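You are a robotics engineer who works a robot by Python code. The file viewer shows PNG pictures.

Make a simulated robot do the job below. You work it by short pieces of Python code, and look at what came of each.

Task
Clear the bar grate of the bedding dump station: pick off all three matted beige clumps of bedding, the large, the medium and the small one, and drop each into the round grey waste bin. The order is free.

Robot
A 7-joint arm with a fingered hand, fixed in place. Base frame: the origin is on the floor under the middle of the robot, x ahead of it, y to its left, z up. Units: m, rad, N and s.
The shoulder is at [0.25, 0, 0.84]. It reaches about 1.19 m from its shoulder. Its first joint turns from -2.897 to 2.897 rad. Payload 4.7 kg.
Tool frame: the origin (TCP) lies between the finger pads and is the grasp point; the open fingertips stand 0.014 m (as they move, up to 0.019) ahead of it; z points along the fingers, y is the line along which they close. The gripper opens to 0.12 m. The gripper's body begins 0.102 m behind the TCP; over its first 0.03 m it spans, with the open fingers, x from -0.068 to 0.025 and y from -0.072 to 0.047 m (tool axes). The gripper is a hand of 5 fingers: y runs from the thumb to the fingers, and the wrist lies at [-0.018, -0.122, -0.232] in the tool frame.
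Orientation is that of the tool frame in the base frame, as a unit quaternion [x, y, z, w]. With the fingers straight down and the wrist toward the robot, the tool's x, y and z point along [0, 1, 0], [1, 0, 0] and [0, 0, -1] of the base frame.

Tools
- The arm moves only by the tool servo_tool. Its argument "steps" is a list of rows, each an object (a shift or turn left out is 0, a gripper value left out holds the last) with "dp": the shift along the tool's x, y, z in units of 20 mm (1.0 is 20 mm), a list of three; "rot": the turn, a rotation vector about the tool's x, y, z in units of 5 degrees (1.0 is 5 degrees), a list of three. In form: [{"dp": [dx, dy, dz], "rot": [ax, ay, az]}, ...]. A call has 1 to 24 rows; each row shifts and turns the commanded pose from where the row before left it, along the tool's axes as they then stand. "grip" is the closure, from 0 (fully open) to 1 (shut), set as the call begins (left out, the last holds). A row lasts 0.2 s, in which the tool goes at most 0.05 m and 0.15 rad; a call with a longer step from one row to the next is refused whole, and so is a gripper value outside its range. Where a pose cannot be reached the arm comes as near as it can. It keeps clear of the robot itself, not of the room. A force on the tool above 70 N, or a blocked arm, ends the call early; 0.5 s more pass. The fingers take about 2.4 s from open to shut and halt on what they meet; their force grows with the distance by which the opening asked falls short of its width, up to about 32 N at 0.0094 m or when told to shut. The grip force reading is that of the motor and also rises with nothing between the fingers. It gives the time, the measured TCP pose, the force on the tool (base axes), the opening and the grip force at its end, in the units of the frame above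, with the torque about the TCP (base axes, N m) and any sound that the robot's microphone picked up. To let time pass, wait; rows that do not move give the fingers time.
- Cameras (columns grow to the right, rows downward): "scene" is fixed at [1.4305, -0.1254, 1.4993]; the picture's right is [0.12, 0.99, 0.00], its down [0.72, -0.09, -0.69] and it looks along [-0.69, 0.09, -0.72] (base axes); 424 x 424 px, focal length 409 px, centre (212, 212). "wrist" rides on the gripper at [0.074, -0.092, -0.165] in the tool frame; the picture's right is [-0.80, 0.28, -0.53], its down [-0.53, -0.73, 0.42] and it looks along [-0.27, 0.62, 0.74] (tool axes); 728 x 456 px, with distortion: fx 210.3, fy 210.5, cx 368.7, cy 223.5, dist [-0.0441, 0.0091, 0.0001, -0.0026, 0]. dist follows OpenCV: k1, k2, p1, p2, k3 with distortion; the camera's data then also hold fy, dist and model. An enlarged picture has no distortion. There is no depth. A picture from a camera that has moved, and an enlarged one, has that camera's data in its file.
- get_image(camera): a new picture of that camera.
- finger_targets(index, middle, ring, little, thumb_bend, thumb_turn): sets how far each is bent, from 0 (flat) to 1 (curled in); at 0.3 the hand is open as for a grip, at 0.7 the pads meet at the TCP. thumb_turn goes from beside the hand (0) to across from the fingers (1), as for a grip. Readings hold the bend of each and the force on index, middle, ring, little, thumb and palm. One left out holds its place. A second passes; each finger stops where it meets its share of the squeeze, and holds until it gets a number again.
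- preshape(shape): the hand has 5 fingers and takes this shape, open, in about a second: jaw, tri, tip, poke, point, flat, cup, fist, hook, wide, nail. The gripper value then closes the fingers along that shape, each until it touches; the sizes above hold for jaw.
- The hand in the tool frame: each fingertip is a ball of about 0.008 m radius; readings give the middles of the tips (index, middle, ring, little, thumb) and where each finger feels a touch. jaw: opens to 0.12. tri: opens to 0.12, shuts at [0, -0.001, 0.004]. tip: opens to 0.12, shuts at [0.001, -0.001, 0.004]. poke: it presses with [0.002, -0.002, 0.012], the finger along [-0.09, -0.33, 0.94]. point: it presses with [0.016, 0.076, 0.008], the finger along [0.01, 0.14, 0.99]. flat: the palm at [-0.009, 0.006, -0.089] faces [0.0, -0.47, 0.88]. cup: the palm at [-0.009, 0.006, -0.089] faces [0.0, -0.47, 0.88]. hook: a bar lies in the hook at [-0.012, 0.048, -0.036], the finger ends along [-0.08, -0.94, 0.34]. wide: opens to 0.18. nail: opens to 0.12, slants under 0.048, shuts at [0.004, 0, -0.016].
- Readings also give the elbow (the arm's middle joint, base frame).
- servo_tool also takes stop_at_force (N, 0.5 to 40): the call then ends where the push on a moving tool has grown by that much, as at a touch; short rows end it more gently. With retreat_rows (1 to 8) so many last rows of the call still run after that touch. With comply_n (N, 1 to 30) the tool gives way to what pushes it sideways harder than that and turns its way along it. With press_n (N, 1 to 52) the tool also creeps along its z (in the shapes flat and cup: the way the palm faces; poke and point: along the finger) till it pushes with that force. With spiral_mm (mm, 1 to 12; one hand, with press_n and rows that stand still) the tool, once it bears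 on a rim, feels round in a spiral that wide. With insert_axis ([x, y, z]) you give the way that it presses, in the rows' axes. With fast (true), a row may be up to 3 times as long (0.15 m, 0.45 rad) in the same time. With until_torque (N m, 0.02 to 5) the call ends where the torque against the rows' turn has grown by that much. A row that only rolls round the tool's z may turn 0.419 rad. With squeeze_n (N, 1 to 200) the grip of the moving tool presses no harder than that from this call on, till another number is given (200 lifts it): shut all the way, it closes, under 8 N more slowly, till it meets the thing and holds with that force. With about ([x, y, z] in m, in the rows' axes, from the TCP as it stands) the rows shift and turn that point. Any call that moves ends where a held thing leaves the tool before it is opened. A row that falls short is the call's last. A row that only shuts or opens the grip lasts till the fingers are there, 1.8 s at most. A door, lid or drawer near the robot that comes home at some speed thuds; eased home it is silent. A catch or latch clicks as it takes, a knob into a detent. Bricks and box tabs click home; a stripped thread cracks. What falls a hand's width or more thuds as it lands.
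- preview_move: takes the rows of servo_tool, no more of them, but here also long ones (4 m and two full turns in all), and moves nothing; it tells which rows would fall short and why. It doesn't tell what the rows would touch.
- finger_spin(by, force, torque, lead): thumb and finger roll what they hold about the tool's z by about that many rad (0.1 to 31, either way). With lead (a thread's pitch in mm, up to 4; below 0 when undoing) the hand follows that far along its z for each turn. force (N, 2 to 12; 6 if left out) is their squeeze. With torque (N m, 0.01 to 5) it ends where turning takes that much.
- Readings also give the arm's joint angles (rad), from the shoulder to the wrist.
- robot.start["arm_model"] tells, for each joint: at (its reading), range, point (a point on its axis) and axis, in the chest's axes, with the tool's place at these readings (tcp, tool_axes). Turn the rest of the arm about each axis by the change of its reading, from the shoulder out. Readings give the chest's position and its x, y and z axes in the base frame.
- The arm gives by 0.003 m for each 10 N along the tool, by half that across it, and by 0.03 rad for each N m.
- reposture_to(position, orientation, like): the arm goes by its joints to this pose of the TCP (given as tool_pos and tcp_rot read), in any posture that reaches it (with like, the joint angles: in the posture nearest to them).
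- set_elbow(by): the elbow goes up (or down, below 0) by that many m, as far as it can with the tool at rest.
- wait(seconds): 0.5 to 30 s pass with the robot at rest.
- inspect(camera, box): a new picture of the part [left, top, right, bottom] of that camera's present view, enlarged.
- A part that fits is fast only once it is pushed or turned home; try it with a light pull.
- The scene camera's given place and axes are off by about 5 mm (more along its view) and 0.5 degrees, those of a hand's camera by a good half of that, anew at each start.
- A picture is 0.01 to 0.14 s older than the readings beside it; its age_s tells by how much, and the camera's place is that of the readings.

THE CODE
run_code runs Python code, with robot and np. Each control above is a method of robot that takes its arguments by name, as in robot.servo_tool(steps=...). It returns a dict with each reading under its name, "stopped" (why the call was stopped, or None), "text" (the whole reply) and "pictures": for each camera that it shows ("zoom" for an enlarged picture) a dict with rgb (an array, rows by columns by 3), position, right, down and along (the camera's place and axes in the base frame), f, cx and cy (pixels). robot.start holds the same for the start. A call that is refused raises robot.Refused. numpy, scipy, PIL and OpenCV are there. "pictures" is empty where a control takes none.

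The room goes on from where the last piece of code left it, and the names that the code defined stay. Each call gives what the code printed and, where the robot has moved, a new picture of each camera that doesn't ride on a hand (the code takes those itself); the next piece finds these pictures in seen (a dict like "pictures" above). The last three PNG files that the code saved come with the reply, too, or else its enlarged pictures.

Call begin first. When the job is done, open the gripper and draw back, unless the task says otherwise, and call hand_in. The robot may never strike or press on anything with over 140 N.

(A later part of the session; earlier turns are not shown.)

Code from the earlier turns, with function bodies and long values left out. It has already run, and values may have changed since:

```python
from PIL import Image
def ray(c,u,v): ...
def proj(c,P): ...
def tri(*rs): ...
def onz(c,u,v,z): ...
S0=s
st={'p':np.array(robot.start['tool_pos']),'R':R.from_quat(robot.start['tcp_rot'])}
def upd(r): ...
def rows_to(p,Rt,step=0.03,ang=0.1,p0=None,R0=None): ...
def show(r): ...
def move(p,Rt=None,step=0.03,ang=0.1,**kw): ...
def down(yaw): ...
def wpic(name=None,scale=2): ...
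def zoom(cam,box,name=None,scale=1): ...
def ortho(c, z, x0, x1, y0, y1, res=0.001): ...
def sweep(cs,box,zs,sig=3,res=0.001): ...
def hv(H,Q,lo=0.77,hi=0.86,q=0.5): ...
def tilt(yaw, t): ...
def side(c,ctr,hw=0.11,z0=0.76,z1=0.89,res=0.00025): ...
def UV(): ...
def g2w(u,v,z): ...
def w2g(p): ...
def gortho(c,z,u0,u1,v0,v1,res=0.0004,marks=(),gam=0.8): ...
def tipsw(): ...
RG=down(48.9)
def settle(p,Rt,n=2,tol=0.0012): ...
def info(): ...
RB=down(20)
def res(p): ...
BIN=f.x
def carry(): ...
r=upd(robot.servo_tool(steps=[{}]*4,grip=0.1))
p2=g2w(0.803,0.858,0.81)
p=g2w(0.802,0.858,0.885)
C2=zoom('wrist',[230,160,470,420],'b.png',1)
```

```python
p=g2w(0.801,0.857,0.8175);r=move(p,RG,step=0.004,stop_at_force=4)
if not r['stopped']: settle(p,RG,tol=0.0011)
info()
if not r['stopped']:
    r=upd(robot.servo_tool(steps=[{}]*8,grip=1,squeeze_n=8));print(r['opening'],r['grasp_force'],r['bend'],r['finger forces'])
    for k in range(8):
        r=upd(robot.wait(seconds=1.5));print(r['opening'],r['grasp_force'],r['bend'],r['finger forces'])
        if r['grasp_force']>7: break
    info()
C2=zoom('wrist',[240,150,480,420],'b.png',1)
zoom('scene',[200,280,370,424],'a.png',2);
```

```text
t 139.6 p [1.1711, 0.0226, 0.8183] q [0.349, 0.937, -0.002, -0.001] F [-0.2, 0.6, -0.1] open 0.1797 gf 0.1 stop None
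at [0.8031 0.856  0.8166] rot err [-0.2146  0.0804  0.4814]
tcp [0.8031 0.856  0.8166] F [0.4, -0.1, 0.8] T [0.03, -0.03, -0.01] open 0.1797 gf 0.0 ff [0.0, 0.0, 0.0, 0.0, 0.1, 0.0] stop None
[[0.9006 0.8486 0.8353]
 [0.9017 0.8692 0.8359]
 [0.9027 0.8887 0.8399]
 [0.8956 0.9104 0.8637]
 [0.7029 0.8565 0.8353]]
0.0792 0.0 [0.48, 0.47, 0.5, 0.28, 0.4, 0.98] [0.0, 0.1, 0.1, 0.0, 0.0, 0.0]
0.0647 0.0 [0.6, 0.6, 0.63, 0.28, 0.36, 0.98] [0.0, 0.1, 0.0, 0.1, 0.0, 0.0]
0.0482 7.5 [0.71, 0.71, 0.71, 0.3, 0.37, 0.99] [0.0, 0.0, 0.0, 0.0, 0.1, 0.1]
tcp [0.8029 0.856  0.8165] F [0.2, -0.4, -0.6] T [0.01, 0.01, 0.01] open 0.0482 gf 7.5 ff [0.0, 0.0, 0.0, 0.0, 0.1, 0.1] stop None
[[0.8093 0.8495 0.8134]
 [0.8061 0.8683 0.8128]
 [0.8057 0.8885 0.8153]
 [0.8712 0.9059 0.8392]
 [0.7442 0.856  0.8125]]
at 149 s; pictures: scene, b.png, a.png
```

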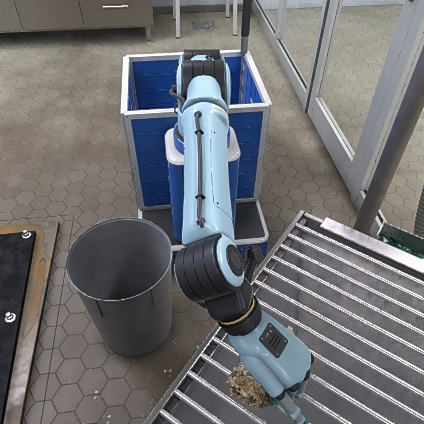

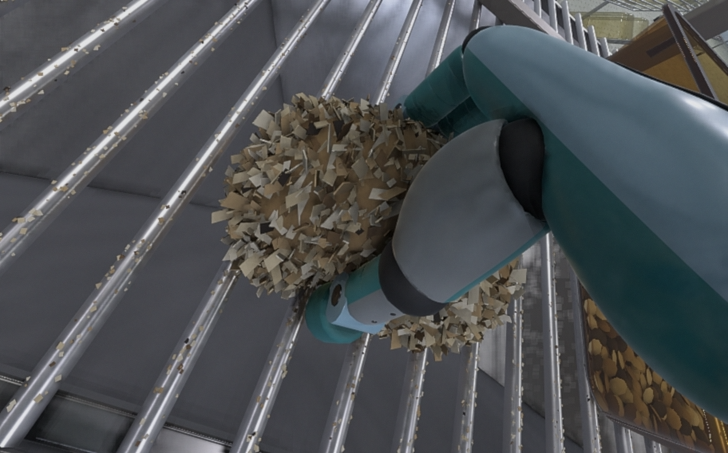

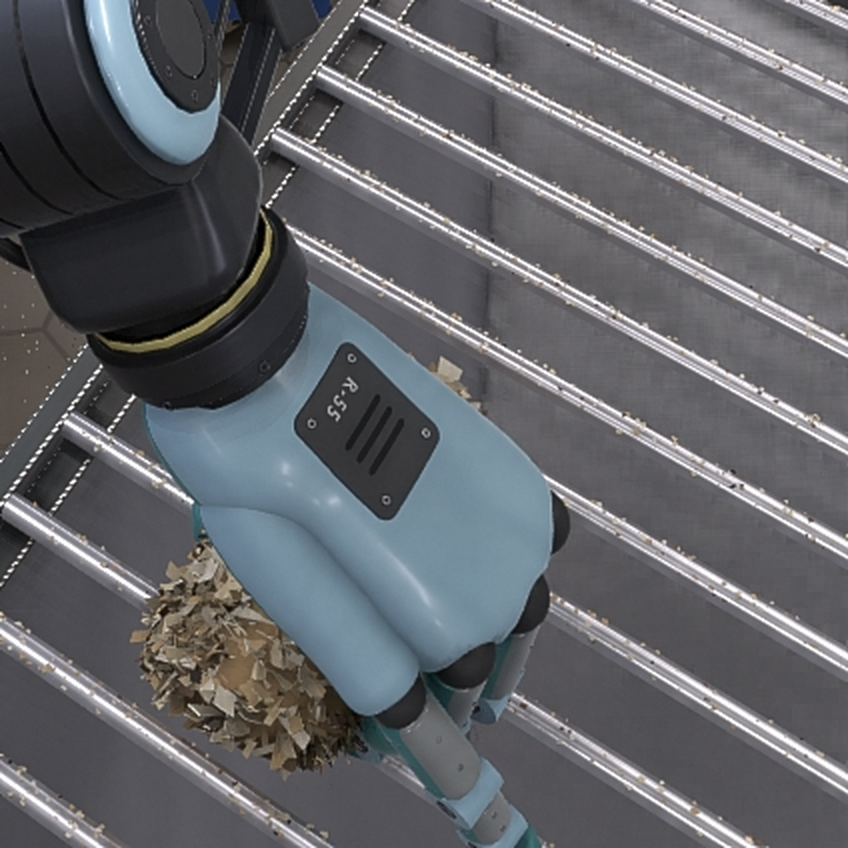

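```python
move(st['p']+[0,0,0.03],RG,step=0.005);move(st['p']+[0,0,0.05],RG,step=0.01)
r=upd(robot.wait(seconds=1.5));info();print(r.get('mean force'))
C2=zoom('wrist',[240,150,480,420],'b.png',1)
```

```text
t 150.7 p [1.1737, 0.0219, 0.8482] q [0.35, 0.937, -0.003, 0.0] F [-0.5, 0.3, 0.1] open 0.0165 gf 8.5 stop None
t 152.4 p [1.1724, 0.0228, 0.8952] q [0.351, 0.936, 0.003, 0.0] F [-0.6, 0.0, -0.3] open 0.0161 gf 7.7 stop None
tcp [0.8014 0.856  0.8954] F [-0.7, -0.5, -0.3] T [-0.01, -0.02, -0.02] open 0.0153 gf 7.9 ff [0.1, 0.0, 0.1, 0.0, 0.0, 0.0] stop None
[[0.7987 0.8495 0.8926]
 [0.7996 0.8685 0.8935]
 [0.803  0.8884 0.8946]
 [0.8696 0.9056 0.9178]
 [0.7626 0.8569 0.8926]]
[-0.05, -0.02, -0.08]
at 154 s; pictures: scene, b.png
```

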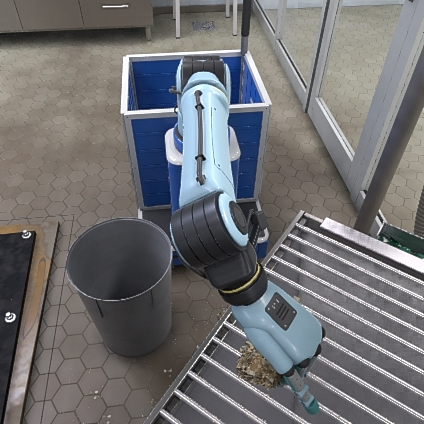

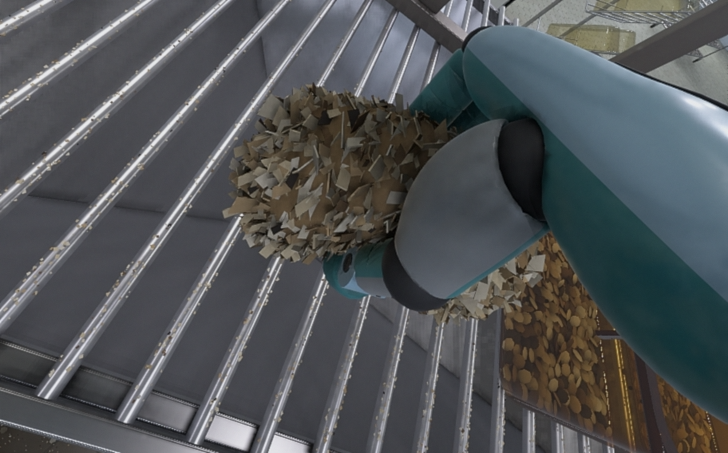

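```python
carry()
```

```text
t 160.2 p [0.5811, -0.3148, 0.903] q [0.574, 0.819, 0.001, 0.001] F [-0.7, 0.2, -1.4] open 0.0159 gf 8.0 stop None
t 164.0 p [0.5789, -0.3136, 0.4782] q [0.574, 0.819, -0.001, -0.002] F [-0.8, 0.3, 0.0] open 0.0157 gf 8.2 stop None
[1.035, 0.161, 1.082, 1.644, 1.412, 0.641, -2.712]
at 164 s; pictures: scene, a.png
```

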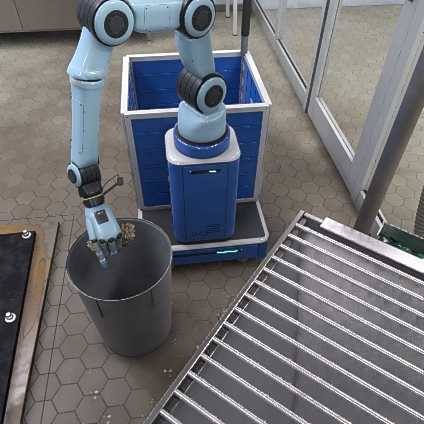

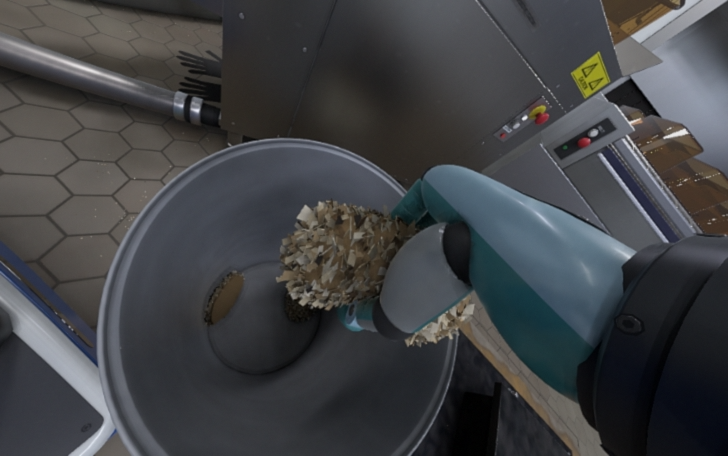

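```python
move([BIN[0]+0.003,BIN[1]+0.003,0.41],RB,step=0.012,stop_at_force=6)
r=upd(robot.servo_tool(steps=[{}]*4,grip=0.0));show(r)
upd(robot.wait(seconds=2));wpic('a.png',1)
c=zoom('wrist',[180,230,360,400]);Image.fromarray((255*(c['rgb']/255.)**0.6).astype('u1')).save('b.png')
```

```text
t 167.2 p [0.5831, -0.3116, 0.4093] q [0.575, 0.818, -0.001, 0.0] F [0.0, 0.0, -0.4] open 0.0157 gf 8.0 stop None
t 169.0 p [0.5832, -0.3118, 0.4095] q [0.574, 0.819, -0.002, 0.0] F [0.0, 0.1, 0.0] open 0.18 gf 0.0 stop None
at 171 s; pictures: scene, a.png, b.png
```

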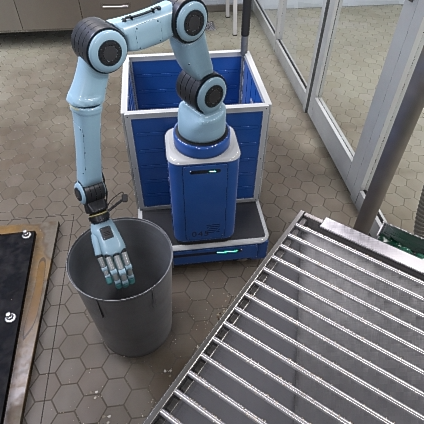

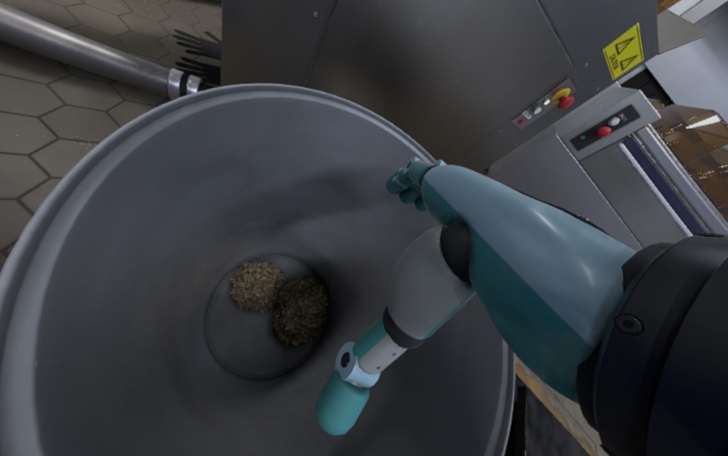

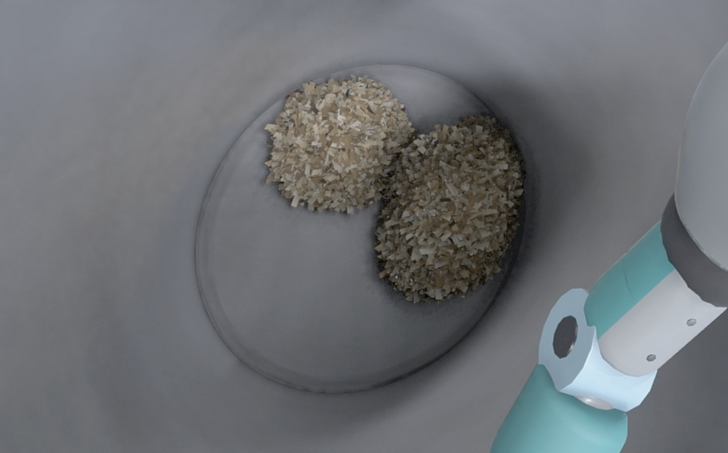

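```python
def binpic(name):
    c=wpic();u,v=proj(c,[BIN[0],BIN[1],0.02])[0]
    z=zoom('wrist',[int(u-62),int(v-48),int(u+62),int(v+48)])
    g=z['rgb']/255.;g=np.clip(g/np.percentile(g,98),0,1)**0.7
    Image.fromarray((255*g).astype('u1')).save(name);return z
move([BIN[0],BIN[1],0.55],RB,step=0.02)
move([BIN[0]+0.10,BIN[1]+0.07,0.55],RB,step=0.02);upd(robot.wait(seconds=0.5));binpic('a.png')
move([BIN[0]+0.12,BIN[1]-0.17,0.55],RB,step=0.02);upd(robot.wait(seconds=0.5));binpic('b.png')
move([BIN[0]+0.24,BIN[1]-0.03,0.55],RB,step=0.02);upd(robot.wait(seconds=0.5));binpic('c.png');
```

```text
t 173.4 p [0.5781, -0.3149, 0.5531] q [0.572, 0.82, 0.001, 0.003] F [0.0, 1.2, 0.0] open 0.18 gf 0.0 stop None
t 175.2 p [0.6784, -0.2423, 0.5486] q [0.572, 0.82, -0.001, -0.001] F [0.2, 0.2, 0.3] open 0.18 gf 0.0 stop None
t 179.0 p [0.7004, -0.4844, 0.548] q [0.575, 0.818, 0.0, -0.001] F [0.5, -1.0, 0.6] open 0.18 gf 0.1 stop None
t 181.9 p [0.8194, -0.3419, 0.5503] q [0.575, 0.818, -0.001, -0.001] F [-1.2, -0.7, 0.7] open 0.18 gf 0.2 stop None
at 182 s; pictures: scene, a.png, b.png, c.png
```

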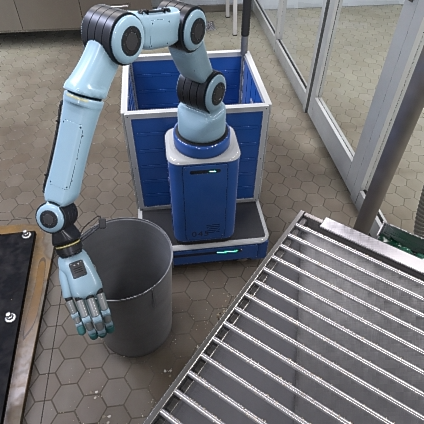

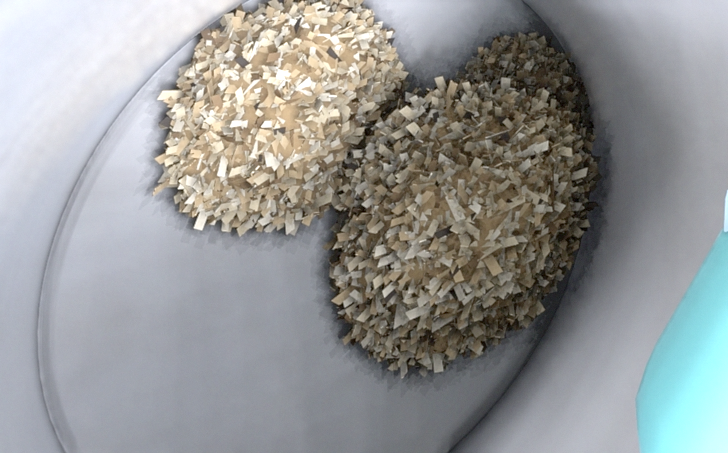

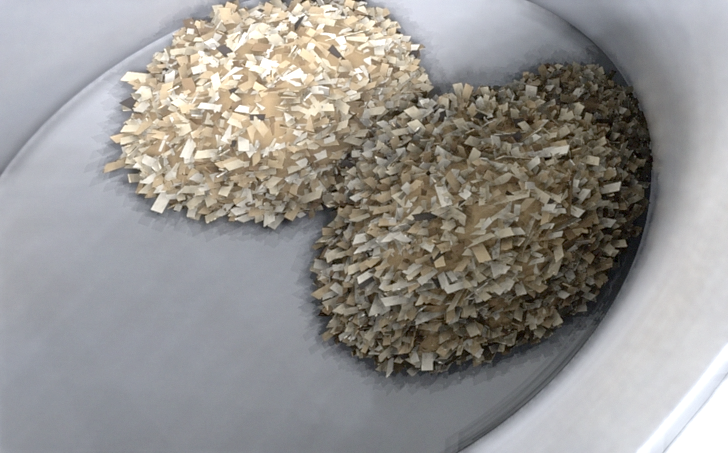

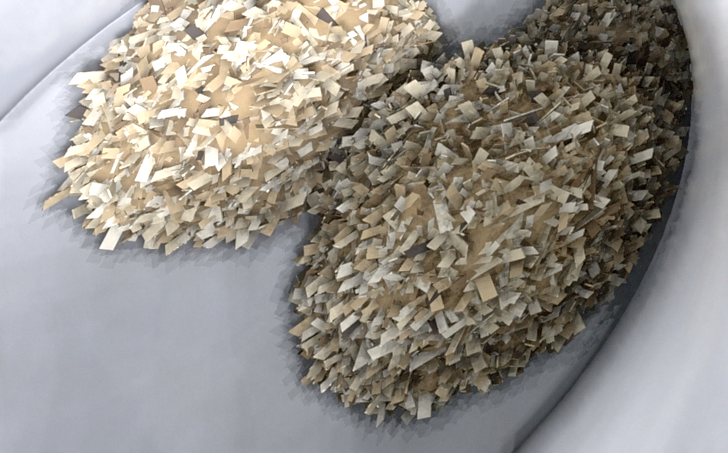

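```python
move([0.72,-0.28,0.98],RB,step=0.03)
move([0.60,-0.11,1.04],down(0),step=0.03);upd(robot.wait(seconds=1));show(st['r'])
wpic('a.png')
c=robot.get_image(camera='scene')['pictures']['scene']
Image.fromarray(np.hstack([S0['rgb'],c['rgb']])).resize((1696,848),Image.LANCZOS).save('b.png')
```

```text
t 185.9 p [0.7216, -0.2827, 0.9796] q [0.575, 0.818, -0.001, 0.001] F [-0.3, 0.6, -0.7] open 0.18 gf 0.1 stop None
t 188.0 p [0.5982, -0.1095, 1.0416] q [0.704, 0.71, 0.003, -0.001] F [-0.3, -0.7, -1.3] open 0.18 gf 0.0 stop None
t 189.0 p [0.5983, -0.1095, 1.0416] q [0.707, 0.707, 0.003, -0.002] F [0.5, -0.1, 0.2] open 0.18 gf 0.2 stop None
at 189 s; pictures: scene, a.png, b.png
```

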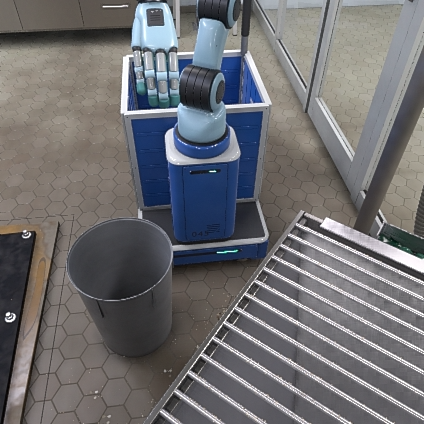

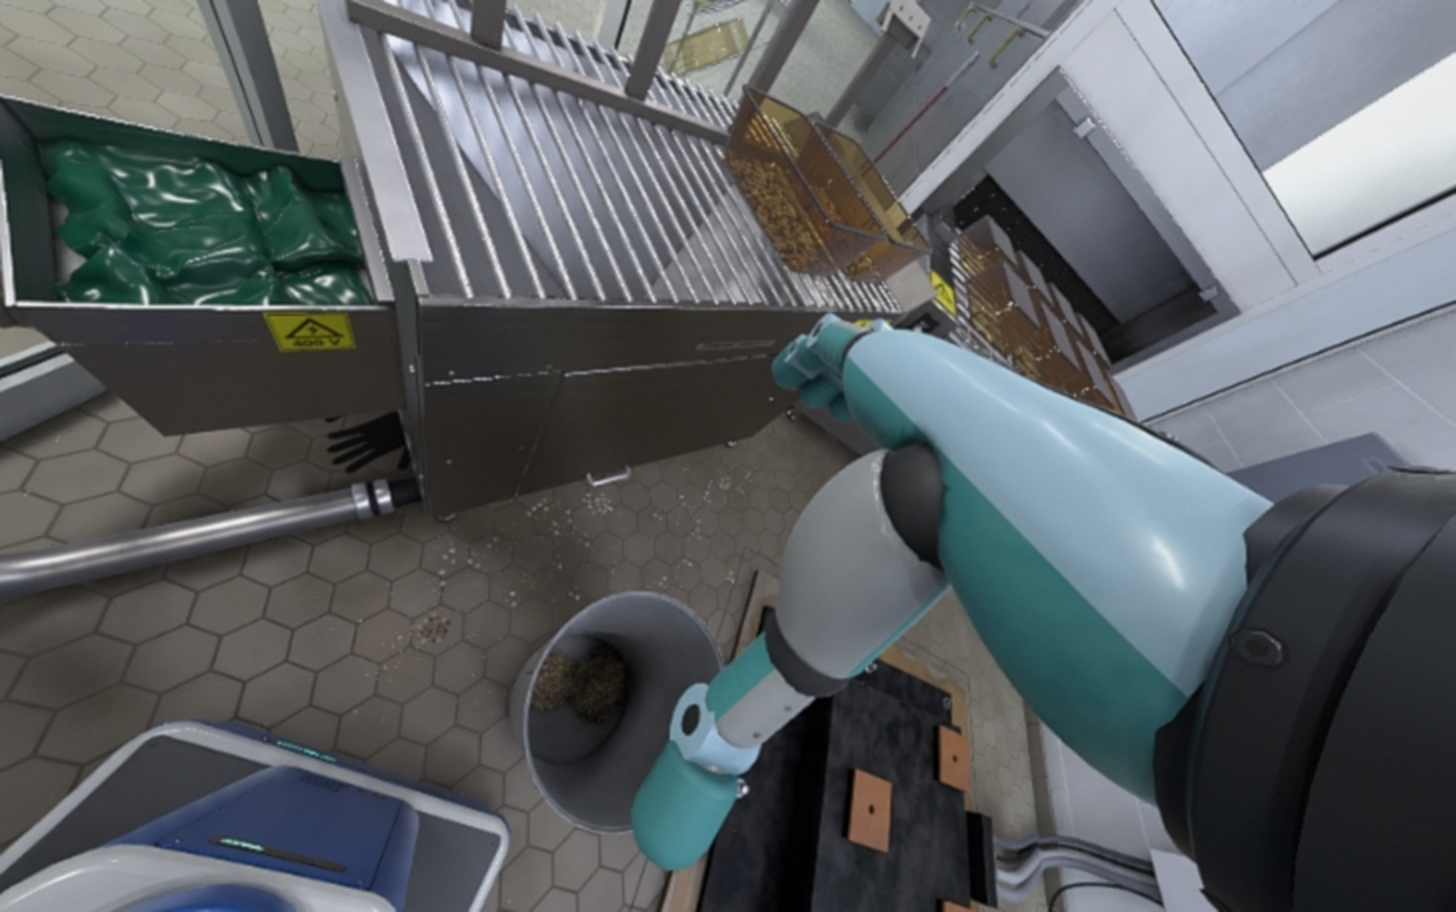

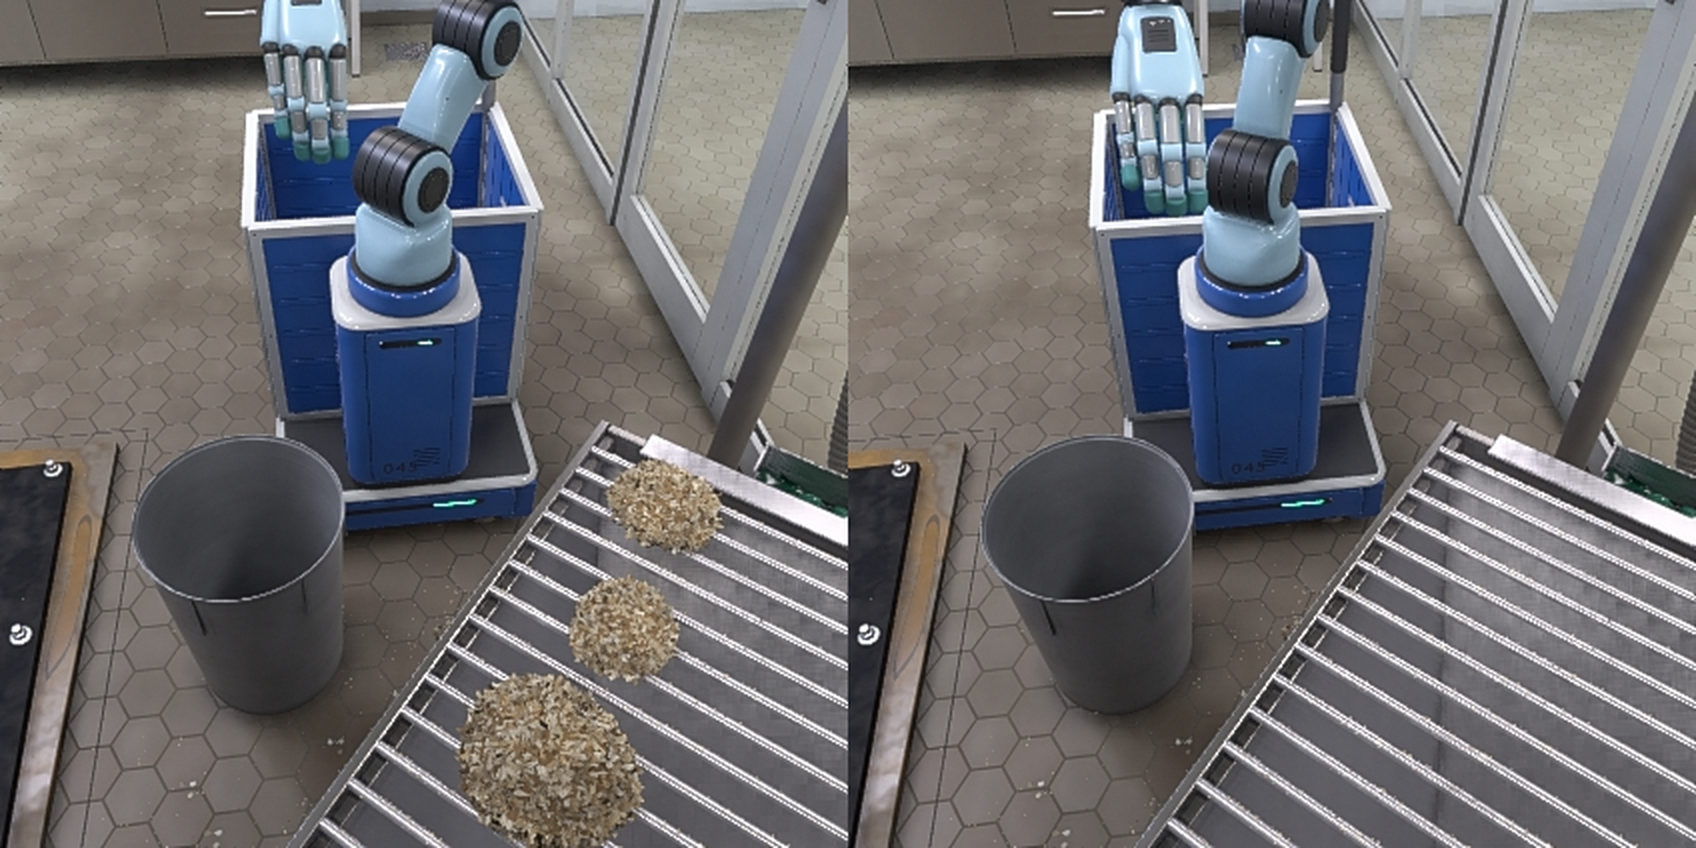

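Request:
hand_in()

```text
Handed in.
```

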